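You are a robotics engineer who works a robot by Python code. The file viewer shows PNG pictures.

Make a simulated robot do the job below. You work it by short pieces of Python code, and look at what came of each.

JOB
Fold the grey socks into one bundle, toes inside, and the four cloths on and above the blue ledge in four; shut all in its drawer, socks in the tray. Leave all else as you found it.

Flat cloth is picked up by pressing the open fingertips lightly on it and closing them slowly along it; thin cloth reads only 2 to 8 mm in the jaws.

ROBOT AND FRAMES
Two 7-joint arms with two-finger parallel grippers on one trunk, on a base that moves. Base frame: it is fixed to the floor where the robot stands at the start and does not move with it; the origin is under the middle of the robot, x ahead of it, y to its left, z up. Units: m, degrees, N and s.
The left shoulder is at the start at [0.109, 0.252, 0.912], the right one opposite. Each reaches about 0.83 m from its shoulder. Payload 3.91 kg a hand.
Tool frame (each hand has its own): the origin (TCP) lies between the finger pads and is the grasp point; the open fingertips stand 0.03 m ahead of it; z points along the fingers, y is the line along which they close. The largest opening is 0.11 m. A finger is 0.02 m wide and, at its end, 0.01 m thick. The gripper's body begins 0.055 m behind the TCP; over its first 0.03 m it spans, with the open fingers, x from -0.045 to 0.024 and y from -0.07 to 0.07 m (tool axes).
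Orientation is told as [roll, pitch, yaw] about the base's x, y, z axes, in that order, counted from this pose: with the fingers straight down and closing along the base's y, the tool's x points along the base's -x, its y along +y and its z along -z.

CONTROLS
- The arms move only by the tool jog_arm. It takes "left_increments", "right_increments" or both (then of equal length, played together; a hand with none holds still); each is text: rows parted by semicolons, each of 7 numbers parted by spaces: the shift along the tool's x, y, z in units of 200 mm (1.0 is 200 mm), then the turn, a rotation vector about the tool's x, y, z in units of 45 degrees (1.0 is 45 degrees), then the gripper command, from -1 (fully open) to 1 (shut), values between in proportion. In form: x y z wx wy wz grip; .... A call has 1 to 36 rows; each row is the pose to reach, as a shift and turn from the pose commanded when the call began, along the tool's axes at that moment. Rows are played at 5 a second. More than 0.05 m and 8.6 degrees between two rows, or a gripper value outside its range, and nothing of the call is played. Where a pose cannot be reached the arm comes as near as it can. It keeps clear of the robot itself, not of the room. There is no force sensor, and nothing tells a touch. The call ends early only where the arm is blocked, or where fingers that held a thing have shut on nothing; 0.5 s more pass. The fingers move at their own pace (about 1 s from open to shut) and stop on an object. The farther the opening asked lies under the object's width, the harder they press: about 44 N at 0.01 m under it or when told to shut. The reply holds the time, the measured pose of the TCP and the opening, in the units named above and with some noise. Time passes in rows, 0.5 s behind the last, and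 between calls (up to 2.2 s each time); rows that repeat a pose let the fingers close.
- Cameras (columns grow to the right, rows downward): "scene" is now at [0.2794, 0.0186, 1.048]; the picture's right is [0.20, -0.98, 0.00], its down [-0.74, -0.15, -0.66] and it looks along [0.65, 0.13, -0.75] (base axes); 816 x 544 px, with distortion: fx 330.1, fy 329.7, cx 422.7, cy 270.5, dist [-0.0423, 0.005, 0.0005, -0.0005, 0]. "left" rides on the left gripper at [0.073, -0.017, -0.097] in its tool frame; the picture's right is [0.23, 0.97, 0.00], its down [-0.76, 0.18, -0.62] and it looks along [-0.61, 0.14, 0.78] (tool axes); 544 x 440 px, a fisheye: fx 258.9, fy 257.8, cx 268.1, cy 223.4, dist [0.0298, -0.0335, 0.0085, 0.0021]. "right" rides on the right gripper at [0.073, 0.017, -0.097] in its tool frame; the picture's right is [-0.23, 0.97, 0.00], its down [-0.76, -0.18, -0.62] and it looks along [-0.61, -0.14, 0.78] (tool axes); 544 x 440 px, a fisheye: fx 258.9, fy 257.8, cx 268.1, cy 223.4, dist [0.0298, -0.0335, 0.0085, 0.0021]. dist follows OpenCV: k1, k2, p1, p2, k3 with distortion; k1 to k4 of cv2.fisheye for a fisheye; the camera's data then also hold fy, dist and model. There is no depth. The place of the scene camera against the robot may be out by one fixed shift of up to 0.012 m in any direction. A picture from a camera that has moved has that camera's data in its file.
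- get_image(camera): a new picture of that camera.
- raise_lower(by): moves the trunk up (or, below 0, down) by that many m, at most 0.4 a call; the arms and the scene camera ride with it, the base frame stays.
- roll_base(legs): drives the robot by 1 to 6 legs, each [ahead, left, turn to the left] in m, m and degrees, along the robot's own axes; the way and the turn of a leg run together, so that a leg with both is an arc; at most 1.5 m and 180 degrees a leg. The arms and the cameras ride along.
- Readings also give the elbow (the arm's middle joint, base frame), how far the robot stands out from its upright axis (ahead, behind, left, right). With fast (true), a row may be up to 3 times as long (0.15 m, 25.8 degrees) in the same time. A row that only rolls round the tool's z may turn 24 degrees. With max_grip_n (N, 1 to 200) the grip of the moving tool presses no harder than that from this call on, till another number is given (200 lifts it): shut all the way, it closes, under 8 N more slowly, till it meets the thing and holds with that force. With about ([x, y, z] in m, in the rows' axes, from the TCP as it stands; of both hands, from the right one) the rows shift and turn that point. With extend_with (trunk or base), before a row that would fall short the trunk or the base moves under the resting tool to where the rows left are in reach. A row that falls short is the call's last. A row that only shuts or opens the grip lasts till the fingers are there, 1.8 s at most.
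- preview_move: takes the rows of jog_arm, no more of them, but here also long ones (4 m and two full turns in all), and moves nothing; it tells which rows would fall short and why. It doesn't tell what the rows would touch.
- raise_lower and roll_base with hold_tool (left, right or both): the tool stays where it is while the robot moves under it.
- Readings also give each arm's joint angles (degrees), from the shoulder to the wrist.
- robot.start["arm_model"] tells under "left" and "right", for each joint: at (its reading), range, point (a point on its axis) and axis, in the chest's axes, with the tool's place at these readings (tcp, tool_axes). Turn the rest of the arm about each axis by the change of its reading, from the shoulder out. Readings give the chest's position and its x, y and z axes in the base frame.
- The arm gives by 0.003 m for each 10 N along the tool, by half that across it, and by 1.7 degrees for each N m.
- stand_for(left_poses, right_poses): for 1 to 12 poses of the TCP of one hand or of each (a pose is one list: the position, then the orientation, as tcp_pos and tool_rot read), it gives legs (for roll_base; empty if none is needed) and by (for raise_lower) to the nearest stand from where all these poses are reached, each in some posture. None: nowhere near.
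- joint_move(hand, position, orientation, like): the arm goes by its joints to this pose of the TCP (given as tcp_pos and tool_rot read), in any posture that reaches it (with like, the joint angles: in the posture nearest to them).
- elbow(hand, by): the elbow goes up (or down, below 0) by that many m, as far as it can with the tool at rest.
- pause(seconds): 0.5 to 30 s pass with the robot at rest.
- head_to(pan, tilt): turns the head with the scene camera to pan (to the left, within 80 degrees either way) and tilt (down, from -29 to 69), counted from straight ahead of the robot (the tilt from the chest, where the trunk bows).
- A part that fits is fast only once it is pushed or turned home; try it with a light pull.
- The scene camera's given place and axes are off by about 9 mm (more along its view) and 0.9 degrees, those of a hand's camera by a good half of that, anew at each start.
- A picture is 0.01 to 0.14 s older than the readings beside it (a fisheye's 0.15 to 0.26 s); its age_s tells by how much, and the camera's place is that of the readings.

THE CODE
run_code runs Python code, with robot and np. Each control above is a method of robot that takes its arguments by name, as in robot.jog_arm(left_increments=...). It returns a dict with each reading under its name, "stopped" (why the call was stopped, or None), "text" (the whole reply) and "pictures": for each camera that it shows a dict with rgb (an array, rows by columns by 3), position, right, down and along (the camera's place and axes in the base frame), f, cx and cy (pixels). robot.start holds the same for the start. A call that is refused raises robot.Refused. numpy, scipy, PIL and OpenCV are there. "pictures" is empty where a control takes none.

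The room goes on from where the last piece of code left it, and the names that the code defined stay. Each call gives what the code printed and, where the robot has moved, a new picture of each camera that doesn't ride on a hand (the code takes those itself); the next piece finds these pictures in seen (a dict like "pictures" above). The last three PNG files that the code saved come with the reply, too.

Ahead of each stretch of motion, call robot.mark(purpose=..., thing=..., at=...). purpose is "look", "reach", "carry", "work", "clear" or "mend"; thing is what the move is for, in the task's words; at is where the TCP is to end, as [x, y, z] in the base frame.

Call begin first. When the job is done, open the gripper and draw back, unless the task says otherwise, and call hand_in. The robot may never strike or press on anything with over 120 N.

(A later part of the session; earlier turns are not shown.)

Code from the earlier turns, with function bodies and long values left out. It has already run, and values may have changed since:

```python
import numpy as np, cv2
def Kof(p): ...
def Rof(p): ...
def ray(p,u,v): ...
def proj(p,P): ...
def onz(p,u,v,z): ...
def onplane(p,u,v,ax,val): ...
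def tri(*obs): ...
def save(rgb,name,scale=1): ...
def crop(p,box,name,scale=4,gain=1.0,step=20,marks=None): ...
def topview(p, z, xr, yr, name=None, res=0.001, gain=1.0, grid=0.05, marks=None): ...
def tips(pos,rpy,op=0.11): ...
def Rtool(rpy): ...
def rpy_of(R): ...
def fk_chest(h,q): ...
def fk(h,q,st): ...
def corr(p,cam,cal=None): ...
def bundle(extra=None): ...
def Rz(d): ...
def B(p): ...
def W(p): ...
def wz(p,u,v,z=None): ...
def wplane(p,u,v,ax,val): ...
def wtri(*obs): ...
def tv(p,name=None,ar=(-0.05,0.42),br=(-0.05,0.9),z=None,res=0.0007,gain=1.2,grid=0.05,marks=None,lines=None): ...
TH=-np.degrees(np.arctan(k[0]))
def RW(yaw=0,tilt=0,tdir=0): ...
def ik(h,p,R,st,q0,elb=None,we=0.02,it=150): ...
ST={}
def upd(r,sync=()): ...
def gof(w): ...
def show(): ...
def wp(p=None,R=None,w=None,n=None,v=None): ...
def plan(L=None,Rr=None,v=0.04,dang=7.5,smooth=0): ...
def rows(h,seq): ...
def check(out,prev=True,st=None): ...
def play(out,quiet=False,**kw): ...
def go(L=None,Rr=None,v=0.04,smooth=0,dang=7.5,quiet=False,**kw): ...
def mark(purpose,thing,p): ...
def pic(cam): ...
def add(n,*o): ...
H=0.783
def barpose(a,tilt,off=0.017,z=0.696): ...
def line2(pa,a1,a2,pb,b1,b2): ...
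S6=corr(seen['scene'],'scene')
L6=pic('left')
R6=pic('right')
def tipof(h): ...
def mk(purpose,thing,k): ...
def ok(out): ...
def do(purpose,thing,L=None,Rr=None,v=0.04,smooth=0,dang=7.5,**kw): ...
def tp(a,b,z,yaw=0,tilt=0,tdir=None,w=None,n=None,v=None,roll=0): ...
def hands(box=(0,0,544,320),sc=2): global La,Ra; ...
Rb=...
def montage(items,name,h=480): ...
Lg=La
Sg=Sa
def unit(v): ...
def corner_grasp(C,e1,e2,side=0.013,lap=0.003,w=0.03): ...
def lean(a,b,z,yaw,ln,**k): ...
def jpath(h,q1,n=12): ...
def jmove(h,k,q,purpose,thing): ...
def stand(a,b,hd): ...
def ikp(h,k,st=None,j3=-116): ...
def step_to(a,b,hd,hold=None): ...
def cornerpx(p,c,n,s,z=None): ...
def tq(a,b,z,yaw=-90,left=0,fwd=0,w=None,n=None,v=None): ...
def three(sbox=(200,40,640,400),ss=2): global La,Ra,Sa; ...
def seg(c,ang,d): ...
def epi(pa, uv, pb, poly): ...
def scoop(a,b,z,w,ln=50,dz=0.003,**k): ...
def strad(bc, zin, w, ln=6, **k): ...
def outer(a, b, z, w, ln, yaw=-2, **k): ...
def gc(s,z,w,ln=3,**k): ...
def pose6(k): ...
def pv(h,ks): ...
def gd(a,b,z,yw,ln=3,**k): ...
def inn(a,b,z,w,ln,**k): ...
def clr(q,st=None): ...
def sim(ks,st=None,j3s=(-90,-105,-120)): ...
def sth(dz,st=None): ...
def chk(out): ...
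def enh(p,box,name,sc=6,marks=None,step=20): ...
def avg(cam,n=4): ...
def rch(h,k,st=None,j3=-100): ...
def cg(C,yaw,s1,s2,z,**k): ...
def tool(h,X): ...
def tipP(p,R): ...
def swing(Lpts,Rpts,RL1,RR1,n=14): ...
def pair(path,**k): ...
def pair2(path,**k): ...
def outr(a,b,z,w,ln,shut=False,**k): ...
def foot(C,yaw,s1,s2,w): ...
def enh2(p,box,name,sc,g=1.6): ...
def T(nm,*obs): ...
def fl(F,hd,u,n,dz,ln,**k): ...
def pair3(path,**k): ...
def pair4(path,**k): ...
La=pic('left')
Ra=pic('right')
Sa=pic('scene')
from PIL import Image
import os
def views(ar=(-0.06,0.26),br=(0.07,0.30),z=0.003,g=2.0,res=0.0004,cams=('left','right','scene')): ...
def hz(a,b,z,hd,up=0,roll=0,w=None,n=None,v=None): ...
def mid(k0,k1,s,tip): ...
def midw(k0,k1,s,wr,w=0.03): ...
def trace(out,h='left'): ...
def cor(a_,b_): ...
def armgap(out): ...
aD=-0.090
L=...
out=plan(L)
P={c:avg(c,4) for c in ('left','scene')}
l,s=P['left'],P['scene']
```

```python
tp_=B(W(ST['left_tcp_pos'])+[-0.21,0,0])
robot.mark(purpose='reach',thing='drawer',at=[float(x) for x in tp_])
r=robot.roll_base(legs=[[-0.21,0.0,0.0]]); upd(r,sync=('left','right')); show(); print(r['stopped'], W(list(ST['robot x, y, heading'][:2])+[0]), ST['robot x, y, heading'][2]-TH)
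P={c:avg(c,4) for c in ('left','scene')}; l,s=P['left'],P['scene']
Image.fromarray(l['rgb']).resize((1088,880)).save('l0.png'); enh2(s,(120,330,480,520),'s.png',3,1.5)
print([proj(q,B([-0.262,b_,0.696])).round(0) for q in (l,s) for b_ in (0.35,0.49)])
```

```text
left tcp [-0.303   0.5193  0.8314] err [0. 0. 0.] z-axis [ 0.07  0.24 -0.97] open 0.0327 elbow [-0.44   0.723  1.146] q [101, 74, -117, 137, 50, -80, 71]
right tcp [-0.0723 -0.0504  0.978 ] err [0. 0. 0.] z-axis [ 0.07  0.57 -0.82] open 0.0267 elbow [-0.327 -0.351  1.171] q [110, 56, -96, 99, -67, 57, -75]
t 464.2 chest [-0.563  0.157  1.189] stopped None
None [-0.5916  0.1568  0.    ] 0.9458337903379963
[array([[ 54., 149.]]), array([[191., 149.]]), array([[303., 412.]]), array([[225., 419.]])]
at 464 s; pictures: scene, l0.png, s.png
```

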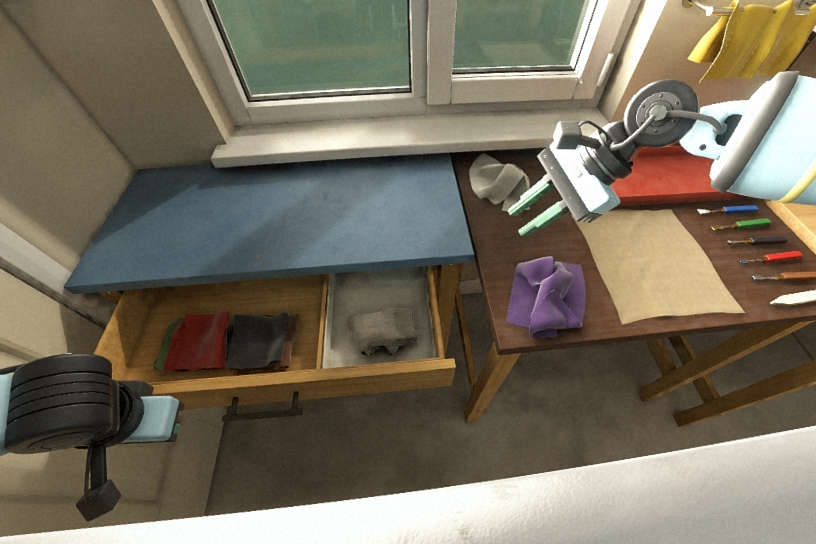

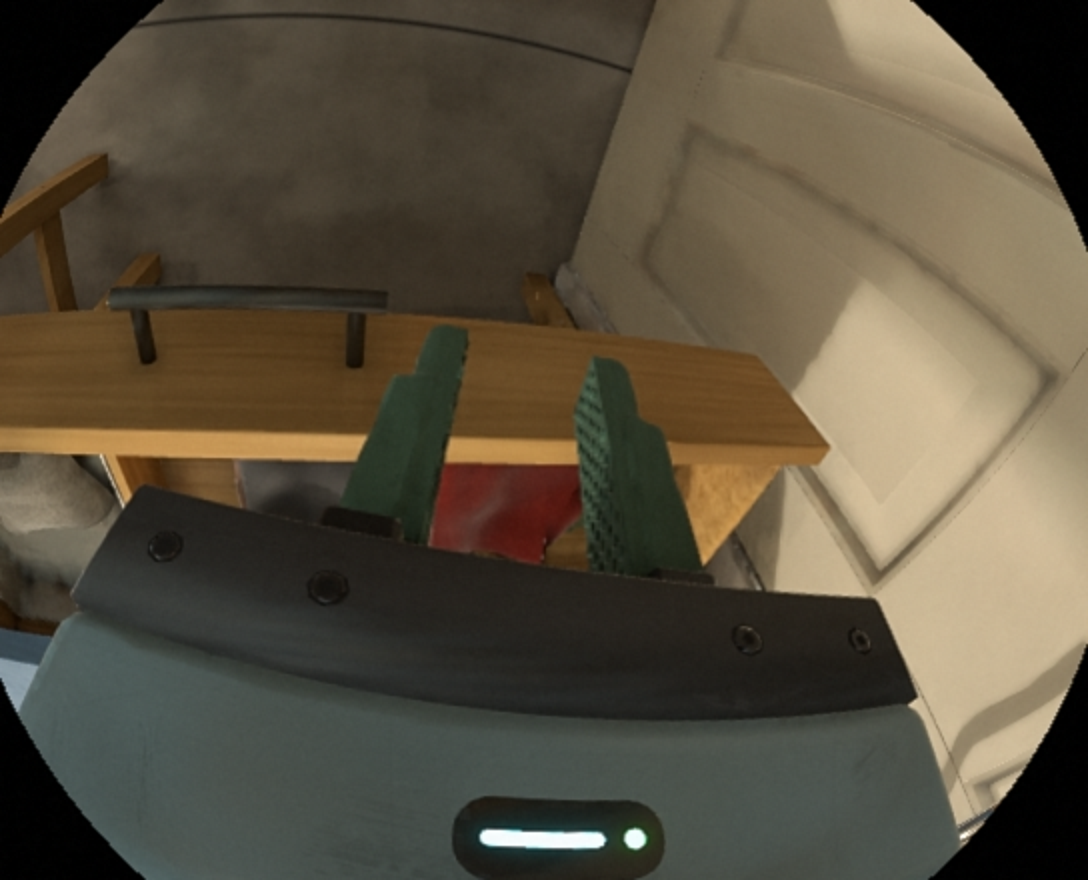

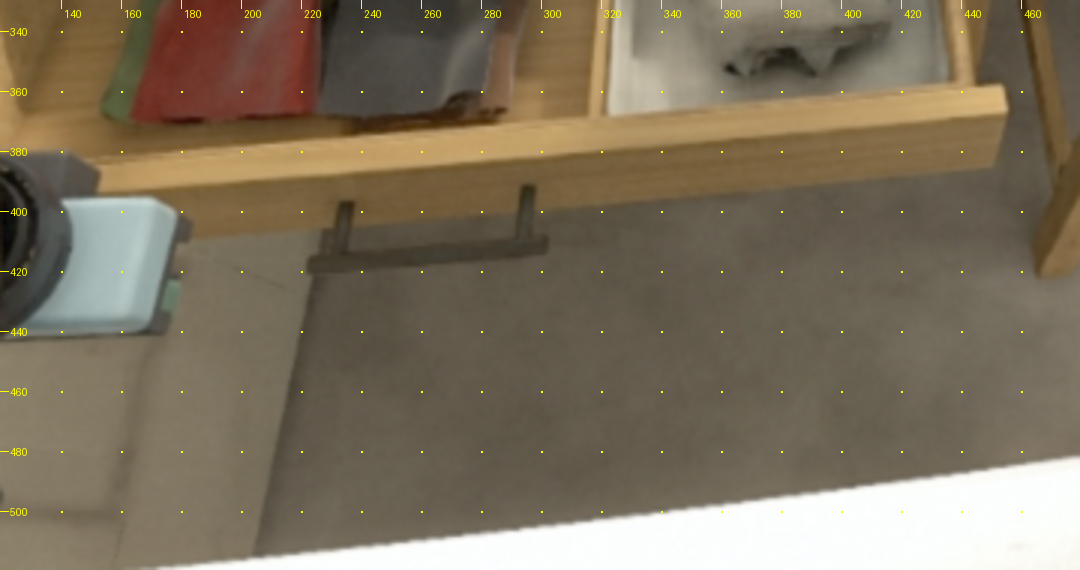

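```python
s=avg('scene',8); r_=avg('right',6)
enh2(s,(145,295,310,385),'s1.png',7,1.9); enh2(s,(330,285,440,370),'s2.png',8,1.6); Image.fromarray(r_['rgb']).resize((1088,880)).save('r0.png')
print(wtri((l,54.5,149.5),(s,302,411)),wtri((l,193.5,150.5),(s,222,418)))
```

```text
(array([-0.2609,  0.3518,  0.6971]), array([0.0007, 0.0007])) (array([-0.2618,  0.4928,  0.7008]), array([0.0014, 0.0014]))
at 464 s; pictures: s1.png, s2.png, r0.png
```

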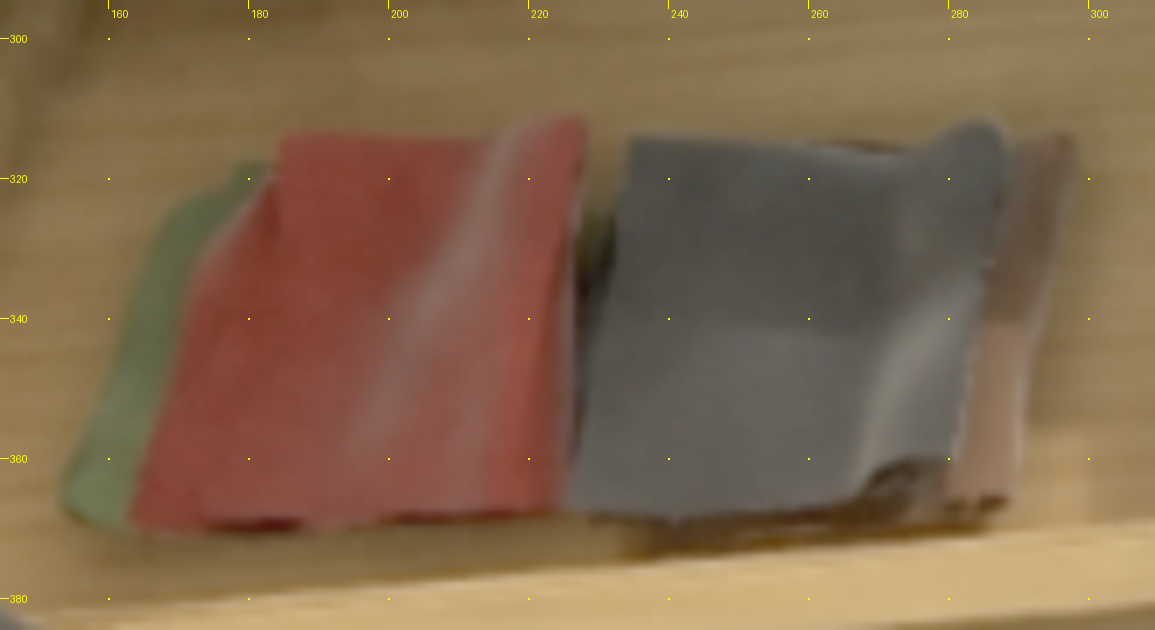

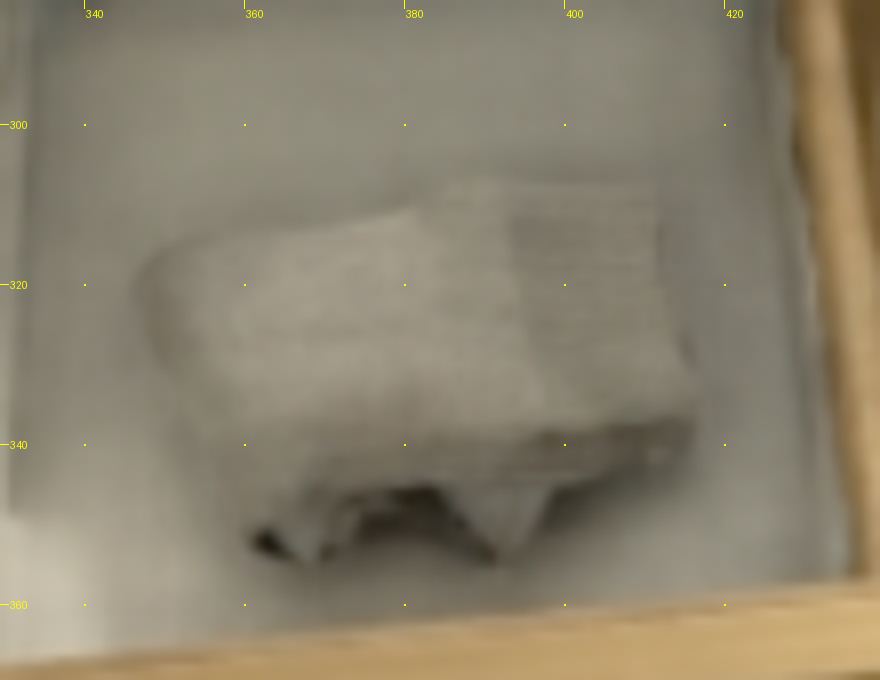

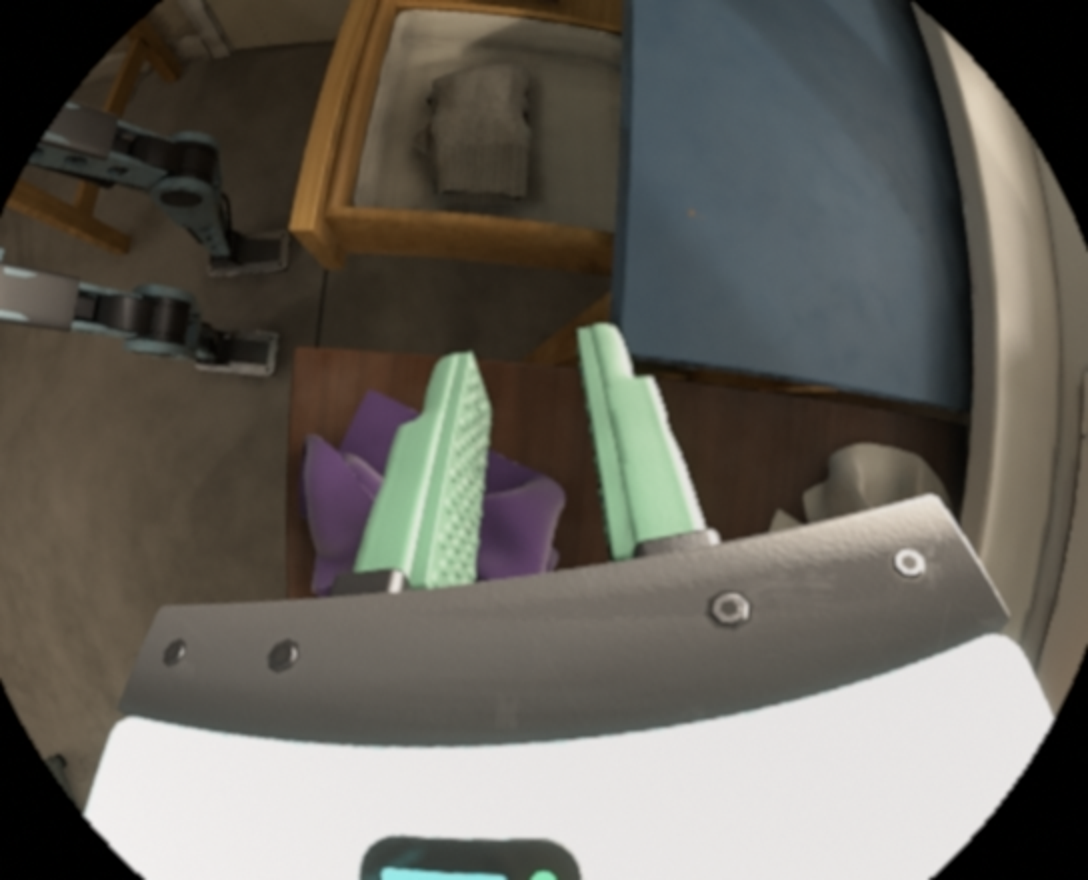

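```python
zP=0.676-H; bP=0.425
L=[tq(-0.300,0.485,-0.035,0,7,14),tq(-0.297,0.44,-0.092,0,1,25),tq(-0.285,bP,zP,0,0,28),tq(-0.262,bP,zP,0,0,28,n=3),tq(-0.08,bP,zP,0,0,28,n=9),tq(-0.056,bP,zP,0,0,28,n=2),tq(-0.047,bP,zP,0,0,28,n=2)]
out=plan(L); print(ok(out)); chk(out); trace(out)
```

```text
left 21 rows; model: worst 0.0 elbow b max 0.72 z min 1.048 end elbow [-0.3    0.604  1.072] q [91, 40, -117, 87, 35, -41, 84]
True
lever, wall clearance [0.136 0.065]
[  96.   72. -119.  137.   40.  -73.   78.] el [-0.43  0.72  1.13] wr [-0.33  0.47  0.99] tip [-0.3   0.51  0.78] cam [-0.39  0.47  0.88]
[  91.   70. -121.  135.   29.  -68.   85.] el [-0.43  0.71  1.12] wr [-0.35  0.46  0.96] tip [-0.3   0.48  0.75] cam [-0.4   0.45  0.85]
[  84.   66. -121.  133.   16.  -65.   94.] el [-0.42  0.7   1.09] wr [-0.37  0.45  0.93] tip [-0.3   0.46  0.72] cam [-0.41  0.44  0.81]
[  77.   61. -121.  129.    3.  -64.  102.] el [-0.41  0.69  1.06] wr [-0.39  0.44  0.89] tip [-0.3   0.44  0.69] cam [-0.42  0.42  0.77]
[  75.   57. -120.  125.   -2.  -64.  106.] el [-0.4   0.68  1.05] wr [-0.39  0.43  0.87] tip [-0.28  0.42  0.68] cam [-0.41  0.41  0.75]
[  76.   57. -120.  124.   -0.  -63.  105.] el [-0.4   0.68  1.05] wr [-0.38  0.43  0.87] tip [-0.28  0.42  0.68] cam [-0.4   0.41  0.75]
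[  76.   57. -120.  123.    1.  -62.  105.] el [-0.39  0.68  1.05] wr [-0.37  0.43  0.87] tip [-0.27  0.42  0.68] cam [-0.39  0.41  0.75]
[  77.   56. -119.  122.    2.  -62.  104.] el [-0.39  0.67  1.05] wr [-0.37  0.43  0.87] tip [-0.26  0.42  0.68] cam [-0.39  0.41  0.75]
[  79.   55. -119.  120.    5.  -60.  103.] el [-0.38  0.67  1.05] wr [-0.35  0.42  0.87] tip [-0.24  0.42  0.68] cam [-0.37  0.41  0.75]
[  81.   54. -118.  118.    8.  -58.  101.] el [-0.37  0.67  1.06] wr [-0.32  0.42  0.87] tip [-0.22  0.42  0.68] cam [-0.35  0.41  0.75]
[  82.   53. -118.  115.   11.  -56.  100.] el [-0.37  0.66  1.06] wr [-0.3   0.42  0.87] tip [-0.2   0.42  0.68] cam [-0.33  0.41  0.75]
[  84.   52. -117.  112.   14.  -54.   98.] el [-0.36  0.66  1.06] wr [-0.28  0.42  0.87] tip [-0.18  0.42  0.68] cam [-0.31  0.41  0.75]
[  85.   50. -117.  109.   17.  -52.   96.] el [-0.35  0.65  1.06] wr [-0.26  0.42  0.87] tip [-0.16  0.42  0.68] cam [-0.28  0.41  0.75]
[  86.   49. -117.  106.   20.  -50.   94.] el [-0.34  0.64  1.07] wr [-0.24  0.42  0.87] tip [-0.14  0.42  0.68] cam [-0.26  0.41  0.75]
[  88.   47. -116.  102.   23.  -48.   92.] el [-0.33  0.64  1.07] wr [-0.22  0.42  0.87] tip [-0.12  0.42  0.68] cam [-0.24  0.41  0.75]
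[  89.   45. -116.   98.   26.  -46.   90.] el [-0.32  0.63  1.07] wr [-0.2   0.42  0.87] tip [-0.1   0.42  0.68] cam [-0.22  0.41  0.75]
[  90.   43. -116.   94.   29.  -44.   88.] el [-0.31  0.62  1.07] wr [-0.18  0.42  0.87] tip [-0.08  0.42  0.68] cam [-0.2   0.41  0.75]
[  90.   42. -116.   92.   31.  -43.   87.] el [-0.31  0.61  1.07] wr [-0.17  0.42  0.87] tip [-0.07  0.42  0.68] cam [-0.19  0.41  0.75]
[  91.   41. -117.   89.   33.  -42.   85.] el [-0.3   0.61  1.07] wr [-0.16  0.42  0.87] tip [-0.06  0.42  0.68] cam [-0.18  0.41  0.75]
[  91.   40. -117.   88.   34.  -41.   84.] el [-0.3   0.61  1.07] wr [-0.15  0.42  0.87] tip [-0.05  0.42  0.68] cam [-0.18  0.41  0.75]
[  91.   40. -117.   87.   35.  -41.   84.] el [-0.3   0.6   1.07] wr [-0.15  0.42  0.87] tip [-0.05  0.42  0.68] cam [-0.17  0.41  0.75]
at 464 s; pictures: scene
```

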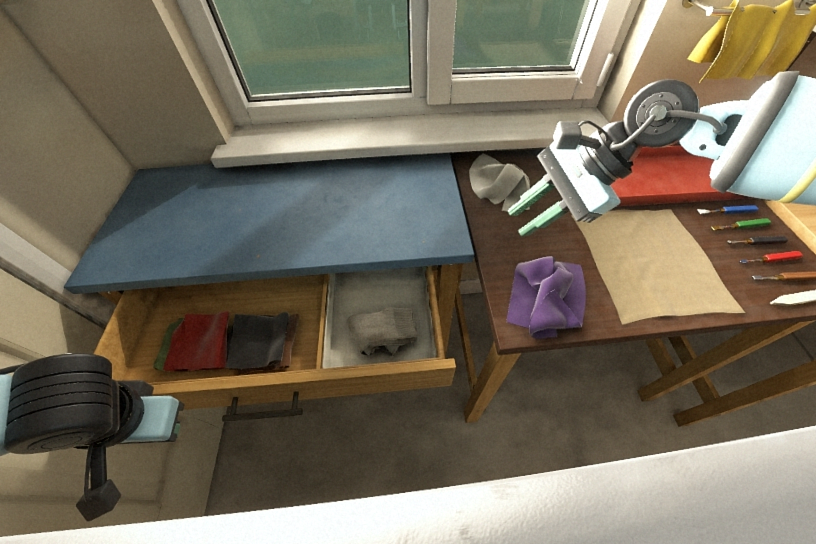

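```python
do('reach','drawer',L[:3])
do('work','drawer',L[3:])
P={c:avg(c,4) for c in ('left','scene','right')}; l,s,r_=P['left'],P['scene'],P['right']
Image.fromarray(l['rgb']).resize((1088,880)).save('l0.png'); enh2(s,(330,230,500,330),'s.png',6,1.5); enh2(r_,(250,60,380,220),'r.png',5,1.8)
```

```text
left 5 rows; model: worst 0.0 elbow b max 0.72 z min 1.048 end elbow [-0.401  0.677  1.048] q [75, 57, -120, 125, -2, -64, 106]
left tcp [-0.2994  0.4239  0.7023] err [-0.0003 -0.0011 -0.0002] z-axis [ 0.47 -0.   -0.88] open 0.0327 elbow [-0.401  0.677  1.047] q [74, 57, -120, 125, -2, -64, 106]
right tcp [-0.0732 -0.0505  0.9784] err [-0.0008 -0.0001  0.0004] z-axis [ 0.07  0.57 -0.82] open 0.0267 elbow [-0.327 -0.351  1.171] q [110, 56, -96, 99, -67, 57, -75]
t 465.7 chest [-0.563  0.157  1.189] stopped None
tips {'left': array([-0.2853,  0.4239, -0.1109])}
left 16 rows; model: worst 0.0 elbow b max 0.677 z min 1.048 end elbow [-0.301  0.604  1.071] q [91, 40, -116, 87, 35, -41, 83]
left tcp [-0.0622  0.4248  0.7018] err [-0.0011 -0.0002 -0.0007] z-axis [ 0.47  0.   -0.88] open 0.0327 elbow [-0.301  0.605  1.071] q [91, 40, -116, 87, 35, -41, 83]
right tcp [-0.073  -0.0506  0.978 ] err [-0.0006 -0.0002  0.    ] z-axis [ 0.07  0.57 -0.82] open 0.0267 elbow [-0.327 -0.351  1.171] q [110, 56, -96, 99, -67, 57, -75]
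t 469.7 chest [-0.563  0.157  1.189] stopped None
tips {'left': array([-0.0481,  0.4248, -0.1115])}
at 470 s; pictures: scene, l0.png, s.png, r.png
```

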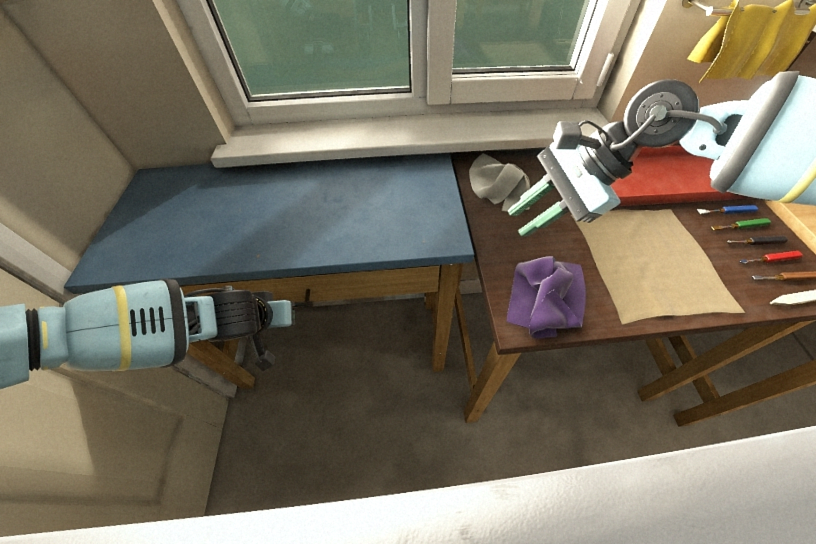

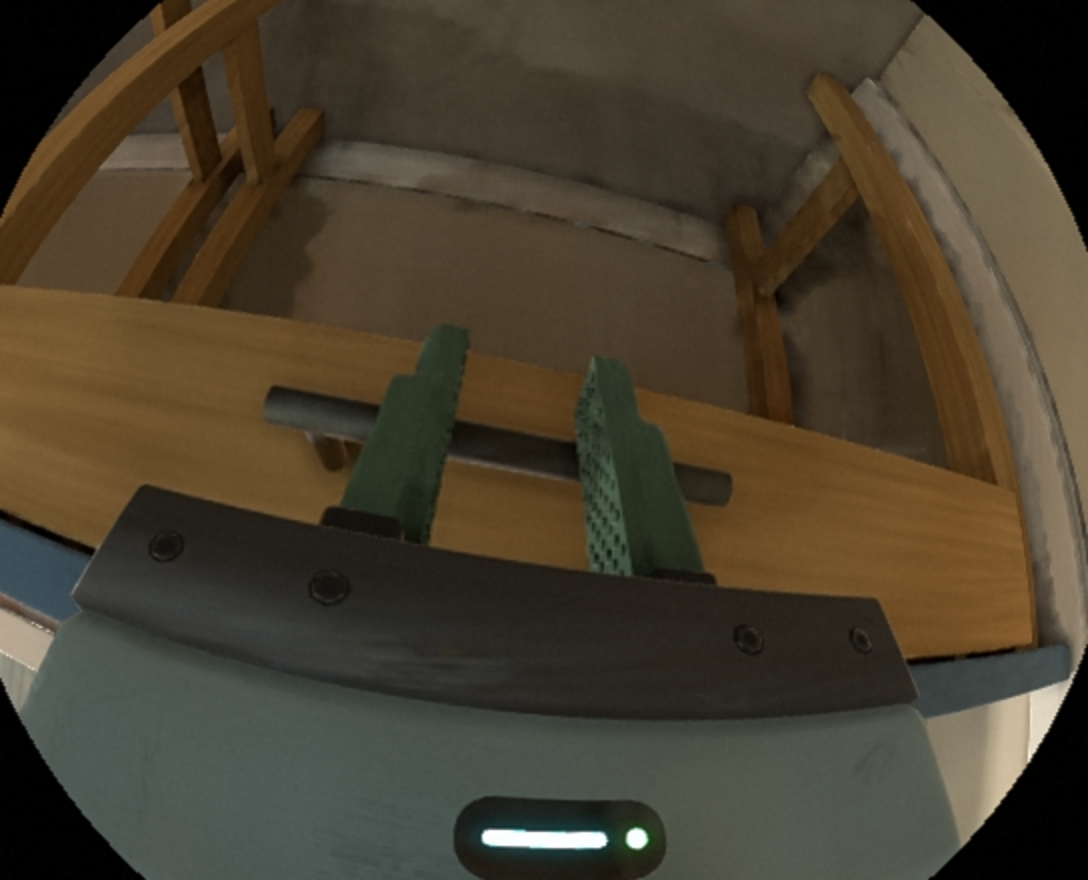

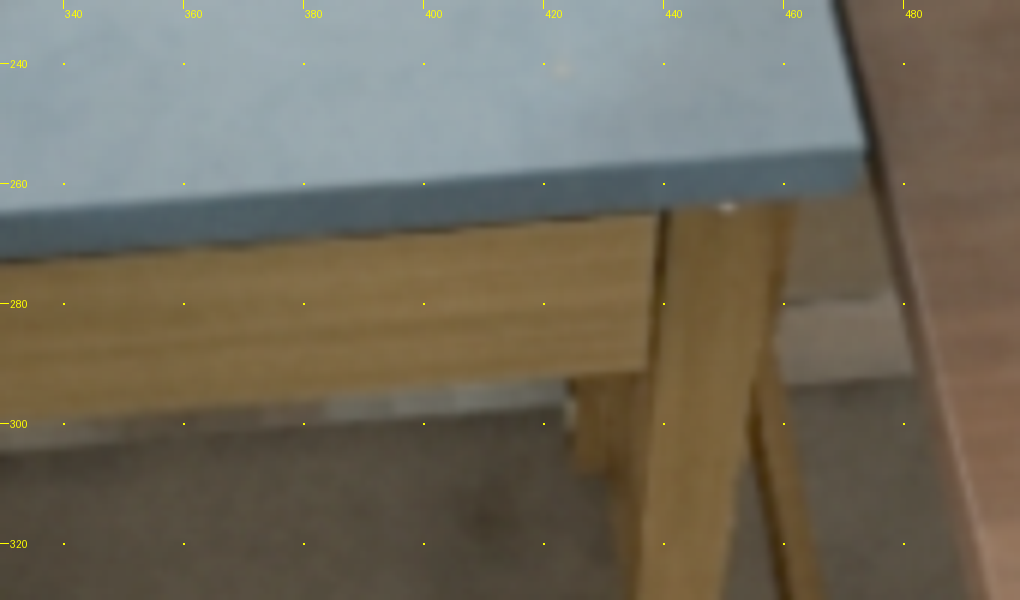

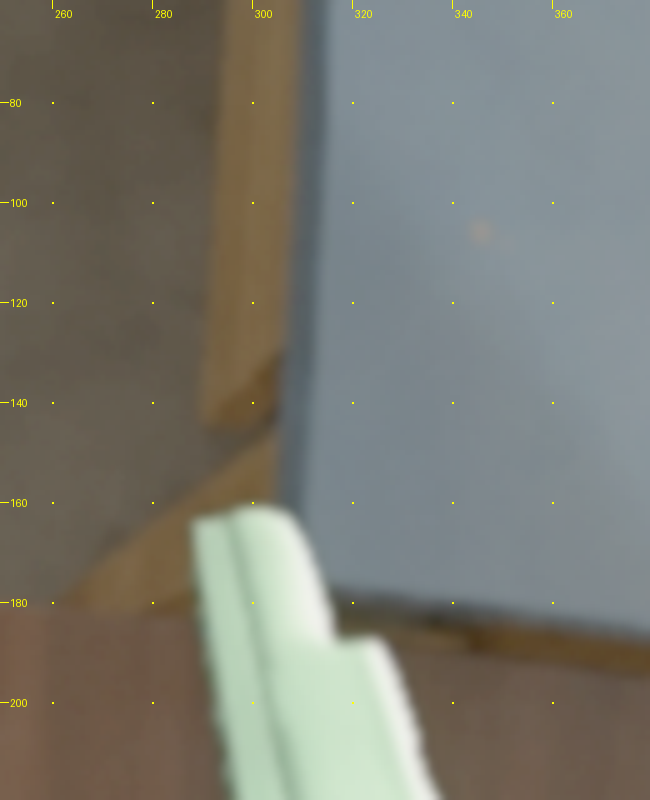

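```python
def barpos(l,uv1,uv2):
    # use the known b of the bar's two ends
    return wplane(l,*uv1,1,0.3518),wplane(l,*uv2,1,0.4928),wplane(l,*uv1,2,0.697),wplane(l,*uv2,2,0.697)
print(barpos(l,(134,202.5),(364.5,244.5)))
print(wtri((l,134,202.5),(s,312.5,303.5)))
enh2(s,(270,270,340,330),'s.png',10,1.8)
print([proj(s,B([a_,0.3518,0.697])) for a_ in (-0.041,-0.034)])
print([ (a_,proj(l,B([a_,0.3518,0.697])),proj(l,B([a_,0.4928,0.697]))) for a_ in (-0.041,-0.034)])
```

```text
(array([-0.0296,  0.3518,  0.6922]), array([-0.0393,  0.4928,  0.6968]), array([-0.0408,  0.3566,  0.697 ]), array([-0.0397,  0.4926,  0.697 ]))
(array([-0.0333,  0.3533,  0.6938]), array([0., 0.]))
[array([[312.5037, 305.7822]]), array([[312.7889, 303.0144]])]
[(-0.041, array([[126.3167, 200.918 ]]), array([[365.9326, 243.8815]])), (-0.034, array([[129.6238, 206.419 ]]), array([[360.1231, 247.3385]]))]
at 470 s; pictures: s.png
```

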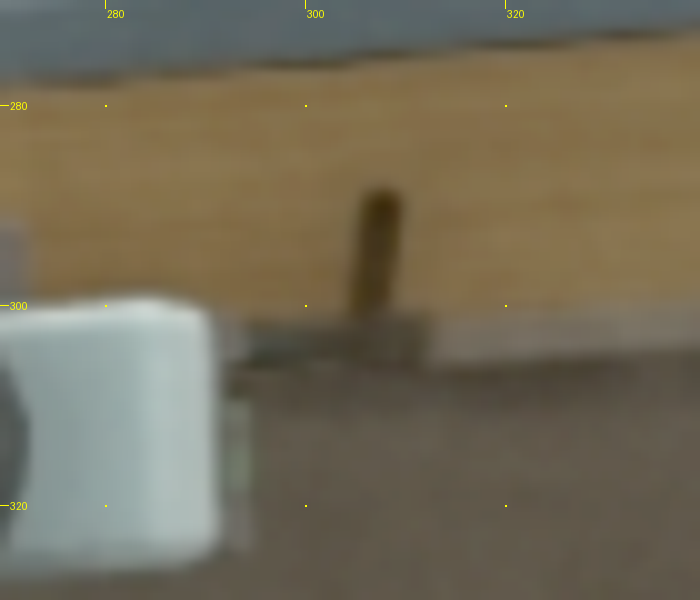

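```python
do('work','drawer',[tq(-0.038,bP,zP,0,0,28,n=3)])
l2=avg('left',4); s2=avg('scene',6)
enh2(s2,(270,270,340,330),'s.png',10,1.8); Image.fromarray(l2['rgb']).resize((1088,880)).save('l0.png')
print(ST['left_tool_rot'])
```

```text
left 3 rows; model: worst 0.0 elbow b max 0.603 z min 1.071 end elbow [-0.297  0.6    1.072] q [91, 39, -116, 85, 36, -40, 82]
left tcp [-0.0555  0.4257  0.7016] err [-0.0034  0.0007 -0.0009] z-axis [ 0.46 -0.   -0.89] open 0.0327 elbow [-0.298  0.602  1.071] q [91, 39, -116, 85, 36, -40, 82]
right tcp [-0.0733 -0.0505  0.9783] err [-0.0009 -0.0001  0.0003] z-axis [ 0.07  0.57 -0.82] open 0.0267 elbow [-0.327 -0.351  1.171] q [110, 56, -96, 99, -67, 57, -75]
t 470.5 chest [-0.564  0.157  1.189] stopped None
tips {'left': array([-0.0415,  0.4257, -0.1117])}
[0.1, -27.7, 8.2]
at 471 s; pictures: scene, s.png, l0.png
```

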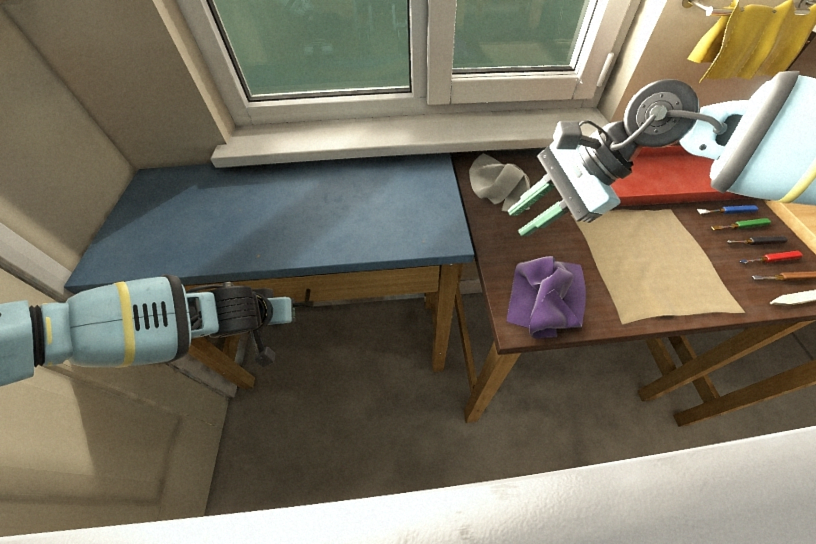

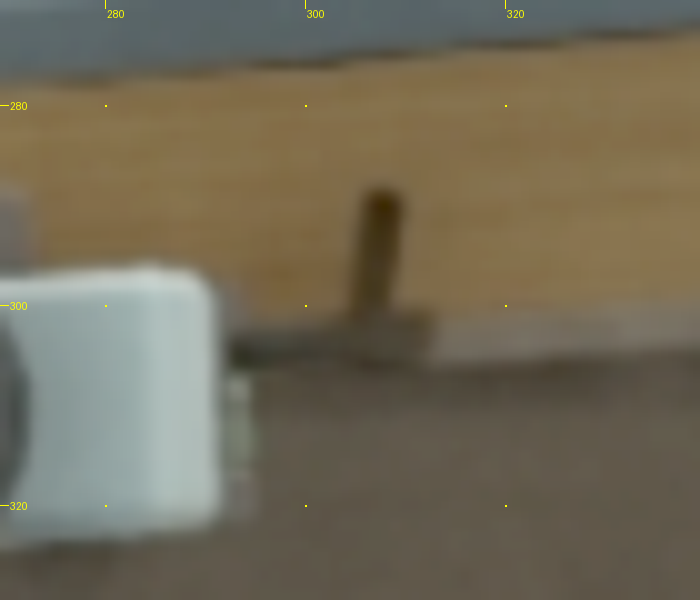

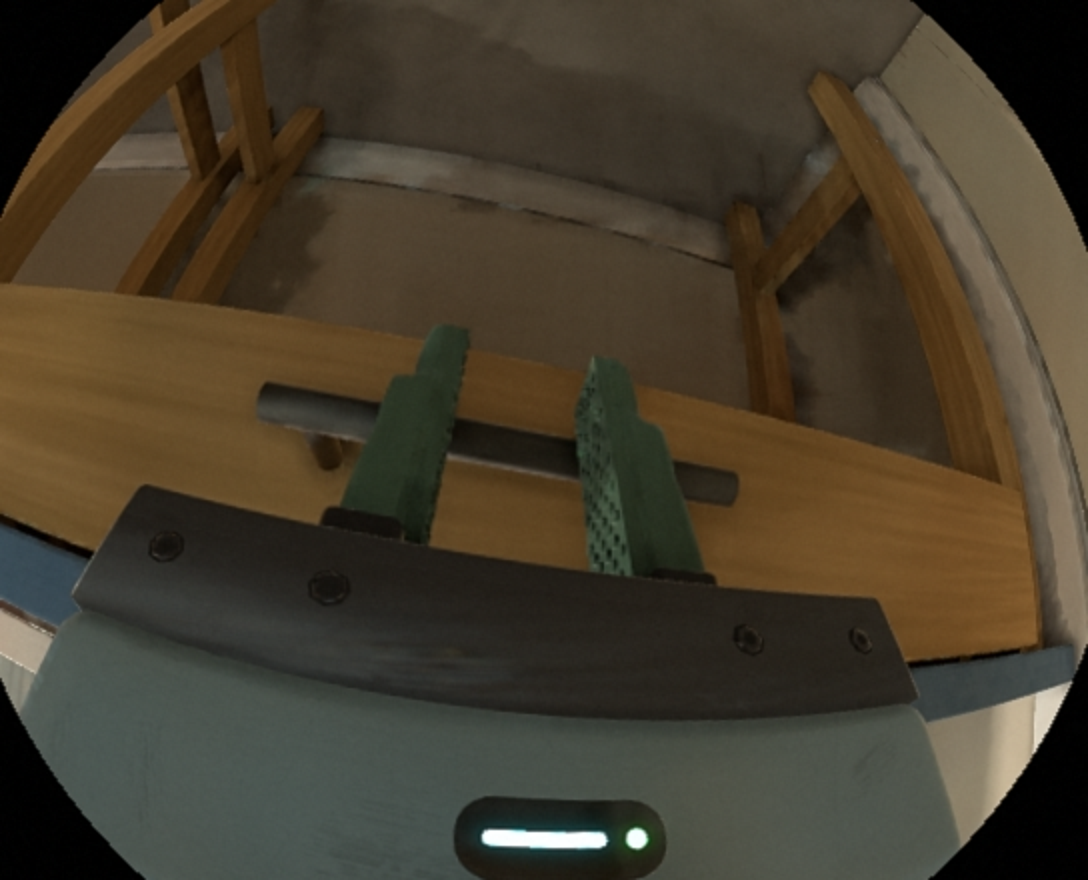

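```python
L=[tq(-0.085,bP,zP+0.003,0,0,28,w=0.05),tq(-0.21,0.44,-0.05,0,0,24,w=0.11,n=5)]
R=[tq(-0.18,-0.06,0.15,-60,25,5,w=0.11,n=7)]
out=plan(L,R); print(ok(out)); chk(out)
do('clear','drawer',L,R)
s=avg('scene',6); Image.fromarray(s['rgb']).resize((1632,1088)).save('s.png')
print(ST['left_opening'],ST['right_opening'])
st=robot.start['pictures']['scene']; Image.fromarray(st['rgb']).resize((1224,816)).save('start.png')
```

```text
left 12 rows; model: worst 0.0 elbow b max 0.686 z min 1.071 end elbow [-0.38   0.686  1.101] q [92, 60, -119, 124, 23, -58, 91]
right 12 rows; model: worst 0.0 elbow b max -0.357 z min 1.173 end elbow [-0.387 -0.391  1.179] q [113, 69, -101, 124, -84, 58, -67]
True
lever, wall clearance [0.134 0.099]
left 12 rows; model: worst 0.0 elbow b max 0.686 z min 1.071 end elbow [-0.38   0.686  1.101] q [92, 60, -119, 124, 23, -58, 91]
right 12 rows; model: worst 0.0 elbow b max -0.357 z min 1.173 end elbow [-0.387 -0.391  1.179] q [113, 69, -101, 124, -84, 58, -67]
left tcp [-0.2226  0.4399  0.7601] err [-0.0004 -0.0001 -0.0003] z-axis [ 0.41 -0.   -0.91] open 0.1099 elbow [-0.381  0.687  1.101] q [91, 60, -118, 124, 23, -58, 91]
right tcp [-0.1826 -0.0726  0.9602] err [-0.0002 -0.      0.0001] z-axis [ 0.09  0.42 -0.9 ] open 0.1099 elbow [-0.388 -0.392  1.18 ] q [113, 69, -101, 125, -84, 58, -67]
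t 473.9 chest [-0.563  0.157  1.189] stopped None
tips {'left': array([-0.2103,  0.4399, -0.0535]), 'right': array([-0.1801, -0.06  ,  0.1475])}
0.1099 0.1099
at 474 s; pictures: scene, s.png, start.png
```

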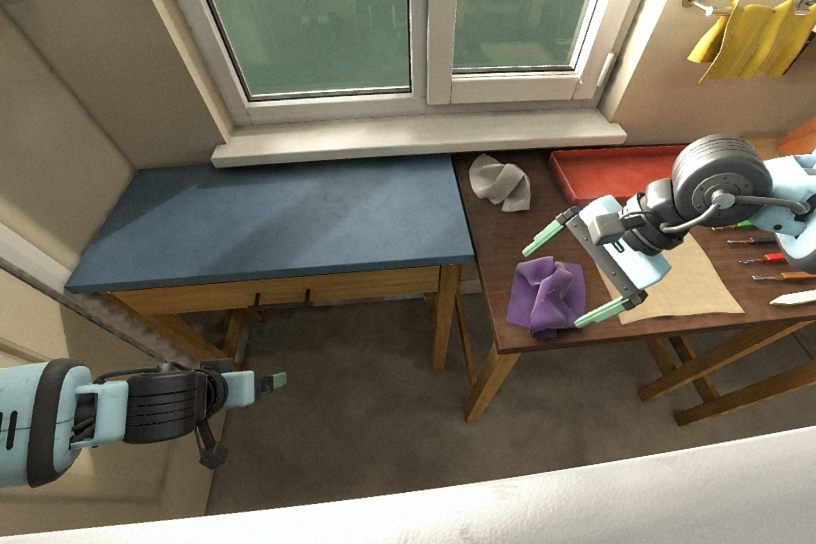

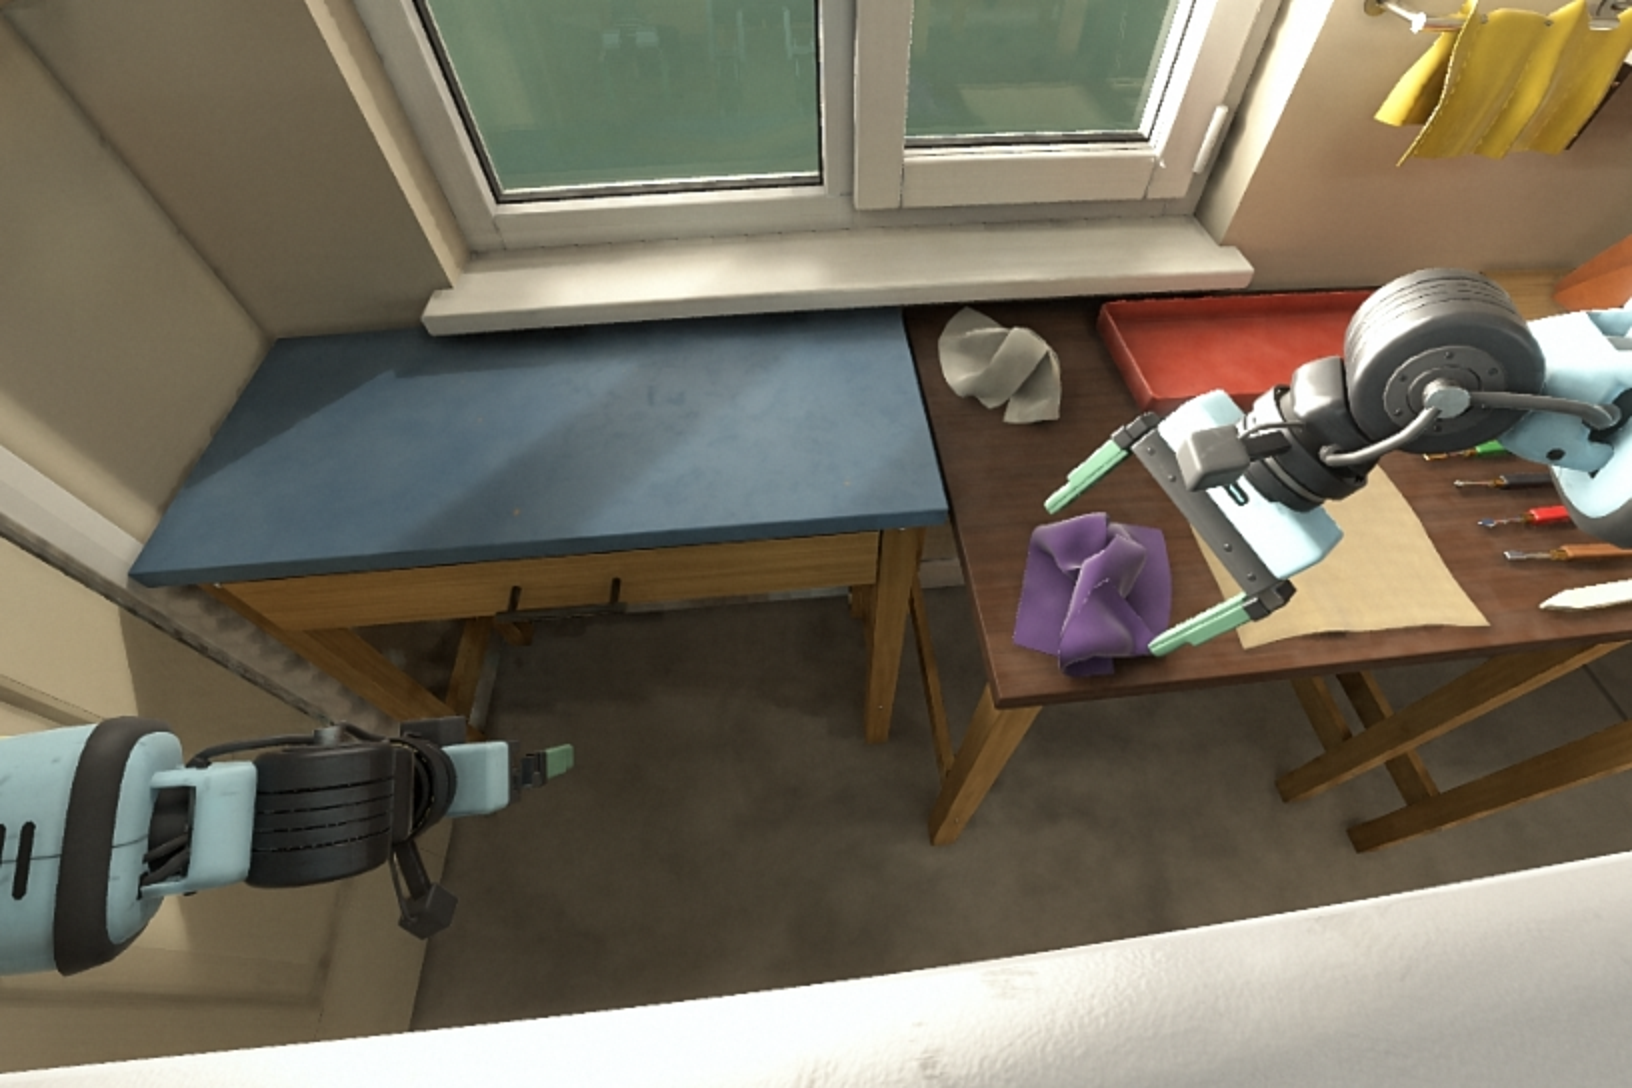

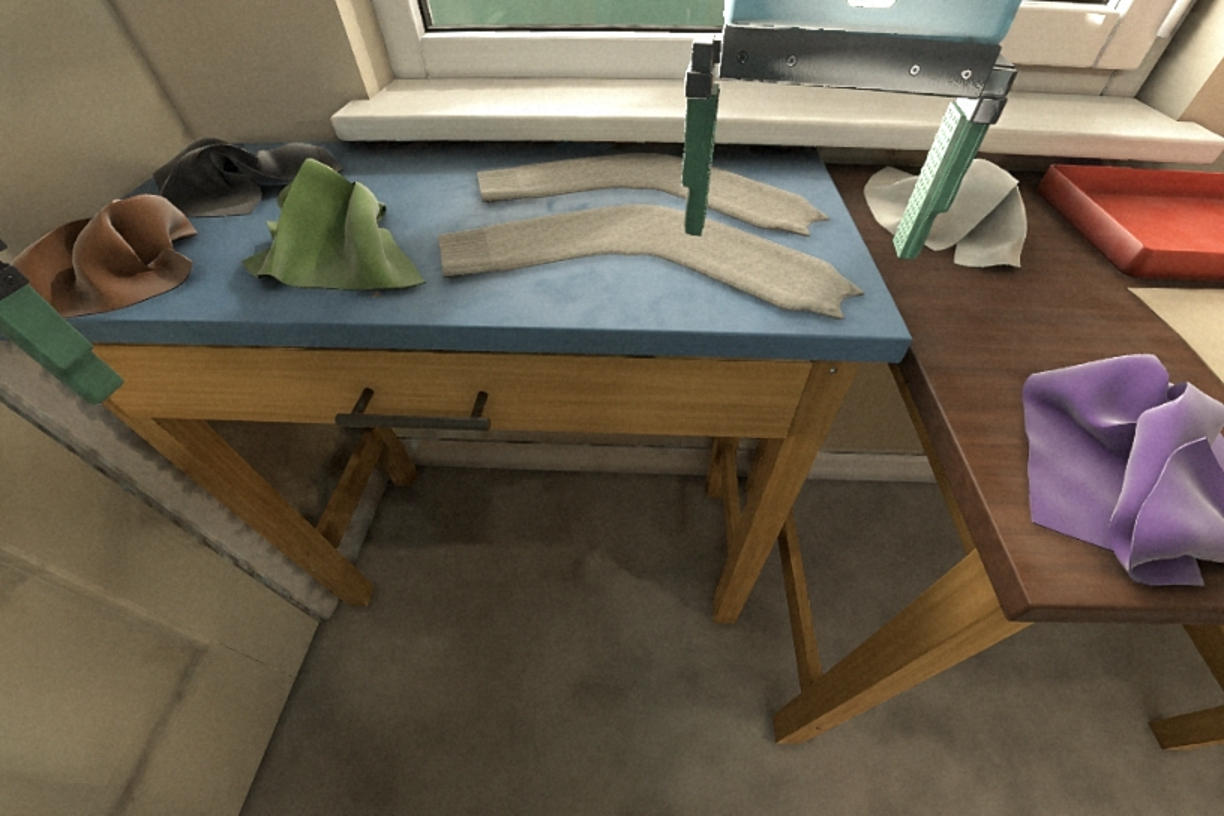

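```python
import glob,time
print(sorted([(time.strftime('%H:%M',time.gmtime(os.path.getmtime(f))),f) for f in glob.glob('*.png')]))
def isp(v): return isinstance(v,dict) and 'rgb' in v
names=[]
for k,v in list(globals().items()):
    if isp(v): names.append((k,v['rgb'].shape[1],W(v['position']).round(2).tolist()))
    elif isinstance(v,dict):
        for k2,v2 in v.items():
            if isp(v2): names.append((k+'.'+str(k2),v2['rgb'].shape[1],W(v2['position']).round(2).tolist()))
    elif isinstance(v,(list,tuple)):
        for i,v2 in enumerate(v):
            if isp(v2): names.append((k+'[%d]'%i,v2['rgb'].shape[1],W(v2['position']).round(2).tolist()))
for n in names: print(n)
```

```text
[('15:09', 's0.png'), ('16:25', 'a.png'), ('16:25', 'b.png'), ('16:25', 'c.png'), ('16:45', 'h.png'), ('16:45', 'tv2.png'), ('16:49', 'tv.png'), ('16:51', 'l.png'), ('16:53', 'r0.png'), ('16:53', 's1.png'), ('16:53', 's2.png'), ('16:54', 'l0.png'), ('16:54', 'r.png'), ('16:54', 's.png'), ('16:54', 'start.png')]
('seen.scene', 816, [-0.42, 0.15, 1.33])
('S0', 816, [-0.3, 0.21, 1.05])
('L0', 544, [-0.19, 0.59, 0.96])
('R0', 544, [-0.11, 0.15, 1.02])
('S1', 816, [-0.29, 0.25, 1.12])
('S2', 816, [-0.33, 0.2, 1.02])
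('cS0', 816, [-0.31, 0.21, 1.04])
('cS1', 816, [-0.29, 0.25, 1.11])
('cS2', 816, [-0.34, 0.2, 1.02])
('cL0', 544, [-0.19, 0.59, 0.95])
('cR0', 544, [-0.1, 0.15, 1.01])
('S3', 816, [-0.37, 0.23, 1.25])
('L3', 544, [-0.17, 0.49, 0.92])
('L4', 544, [-0.13, 0.49, 0.75])
('S5', 816, [-0.37, 0.23, 1.26])
('L5', 544, [-0.28, 0.49, 0.8])
('R5', 544, [-0.1, 0.15, 1.01])
('S6', 816, [-0.19, 0.25, 1.24])
('L6', 544, [-0.04, 0.46, 1.02])
('R6', 544, [0.09, 0.23, 1.01])
('La', 544, [-0.08, 0.18, 0.92])
('Ra', 544, [0.09, 0.24, 0.88])
('Sa', 816, [-0.21, 0.15, 1.33])
('Rb', 544, [-0.08, 0.28, 0.86])
('Lg', 544, [0.02, 0.35, 1.02])
('Sg', 816, [-0.19, 0.25, 1.24])
('Lh', 544, [0.1, 0.62, 1.02])
('s', 816, [-0.42, 0.15, 1.33])
('st', 816, [-0.3, 0.21, 1.05])
('l', 544, [-0.17, 0.41, 0.75])
('r_', 544, [-0.09, -0.05, 1.09])
('P.left', 544, [-0.17, 0.41, 0.75])
('P.scene', 816, [-0.42, 0.15, 1.32])
('P.right', 544, [-0.09, -0.05, 1.09])
('S_red', 816, [-0.21, 0.23, 1.38])
('l2', 544, [-0.16, 0.41, 0.75])
('s2', 816, [-0.42, 0.15, 1.32])
at 474 s; pictures: none, as the robot has not moved
```

```python
def lab(p,t,w=680,h=453):
    im=Image.fromarray(p['rgb']).resize((w,h if p['rgb'].shape[1]==816 else 550)); c=Image.new('RGB',(w,550)); c.paste(im,(0,0))
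    from PIL import ImageDraw; ImageDraw.Draw(c).text((5,5),t,fill=(255,255,0)); return np.array(c)
Image.fromarray(np.vstack([np.hstack([lab(S6,'S6'),lab(L6,'L6'),lab(R6,'R6')]),np.hstack([lab(Sa,'Sa'),lab(La,'La'),lab(Ra,'Ra')])])).save('m1.png')
Image.fromarray(np.hstack([lab(Sg,'Sg'),lab(Lg,'Lg'),lab(Rb,'Rb')])).save('m2.png')
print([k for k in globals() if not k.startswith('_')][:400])
```

```text
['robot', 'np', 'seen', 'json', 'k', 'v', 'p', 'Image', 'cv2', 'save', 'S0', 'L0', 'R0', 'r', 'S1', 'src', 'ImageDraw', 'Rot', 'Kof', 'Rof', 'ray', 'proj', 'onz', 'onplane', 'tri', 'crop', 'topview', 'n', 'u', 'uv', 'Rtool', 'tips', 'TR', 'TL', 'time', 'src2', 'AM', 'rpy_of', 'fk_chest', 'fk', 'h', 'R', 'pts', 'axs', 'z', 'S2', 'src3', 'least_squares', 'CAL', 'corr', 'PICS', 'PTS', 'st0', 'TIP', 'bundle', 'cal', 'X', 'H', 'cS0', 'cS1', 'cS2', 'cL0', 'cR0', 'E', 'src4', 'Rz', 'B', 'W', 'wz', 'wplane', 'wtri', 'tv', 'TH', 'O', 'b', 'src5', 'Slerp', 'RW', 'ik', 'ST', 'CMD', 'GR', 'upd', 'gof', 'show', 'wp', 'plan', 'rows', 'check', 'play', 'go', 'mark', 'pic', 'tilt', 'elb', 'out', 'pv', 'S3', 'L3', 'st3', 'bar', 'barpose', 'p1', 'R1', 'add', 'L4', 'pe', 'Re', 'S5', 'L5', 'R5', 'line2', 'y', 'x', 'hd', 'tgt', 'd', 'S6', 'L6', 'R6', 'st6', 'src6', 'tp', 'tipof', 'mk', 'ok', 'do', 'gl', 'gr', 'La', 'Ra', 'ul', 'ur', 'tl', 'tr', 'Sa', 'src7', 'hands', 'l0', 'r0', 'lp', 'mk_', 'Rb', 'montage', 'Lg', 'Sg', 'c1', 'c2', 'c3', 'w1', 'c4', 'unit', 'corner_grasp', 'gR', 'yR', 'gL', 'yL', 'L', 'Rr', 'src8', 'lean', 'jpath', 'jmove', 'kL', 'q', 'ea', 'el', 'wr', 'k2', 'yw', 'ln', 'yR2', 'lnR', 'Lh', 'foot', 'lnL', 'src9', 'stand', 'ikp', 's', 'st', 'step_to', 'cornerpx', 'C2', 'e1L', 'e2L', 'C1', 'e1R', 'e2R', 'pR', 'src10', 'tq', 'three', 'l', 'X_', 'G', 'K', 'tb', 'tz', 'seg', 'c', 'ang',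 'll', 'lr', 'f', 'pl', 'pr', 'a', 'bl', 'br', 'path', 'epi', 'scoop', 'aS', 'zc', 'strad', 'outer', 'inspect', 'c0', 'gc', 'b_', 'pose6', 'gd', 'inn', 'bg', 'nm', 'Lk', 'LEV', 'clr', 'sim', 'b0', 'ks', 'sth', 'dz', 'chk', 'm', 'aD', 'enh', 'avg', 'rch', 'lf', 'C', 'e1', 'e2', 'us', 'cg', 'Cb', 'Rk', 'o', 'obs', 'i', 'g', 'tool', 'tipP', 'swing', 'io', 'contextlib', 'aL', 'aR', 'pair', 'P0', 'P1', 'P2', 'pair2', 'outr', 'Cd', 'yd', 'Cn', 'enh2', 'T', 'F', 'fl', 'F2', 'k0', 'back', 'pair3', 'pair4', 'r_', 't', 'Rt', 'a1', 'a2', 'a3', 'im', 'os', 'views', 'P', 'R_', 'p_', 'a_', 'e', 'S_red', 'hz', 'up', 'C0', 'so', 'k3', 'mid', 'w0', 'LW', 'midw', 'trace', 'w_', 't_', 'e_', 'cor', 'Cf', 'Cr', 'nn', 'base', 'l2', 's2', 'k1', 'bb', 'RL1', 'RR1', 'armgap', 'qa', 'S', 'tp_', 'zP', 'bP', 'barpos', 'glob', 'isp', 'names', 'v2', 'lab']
at 474 s; pictures: none, as the robot has not moved
```

```python
print(os.getcwd(), os.path.getsize('m1.png'))
a=Image.open('m1.png'); a.resize((1500,809)).save('a.png'); b_=Image.open('m2.png'); b_.resize((1500,404)).save('b.png')
```

```text
/workdir/runs/start0 2556094
at 474 s; pictures: a.png, b.png
```

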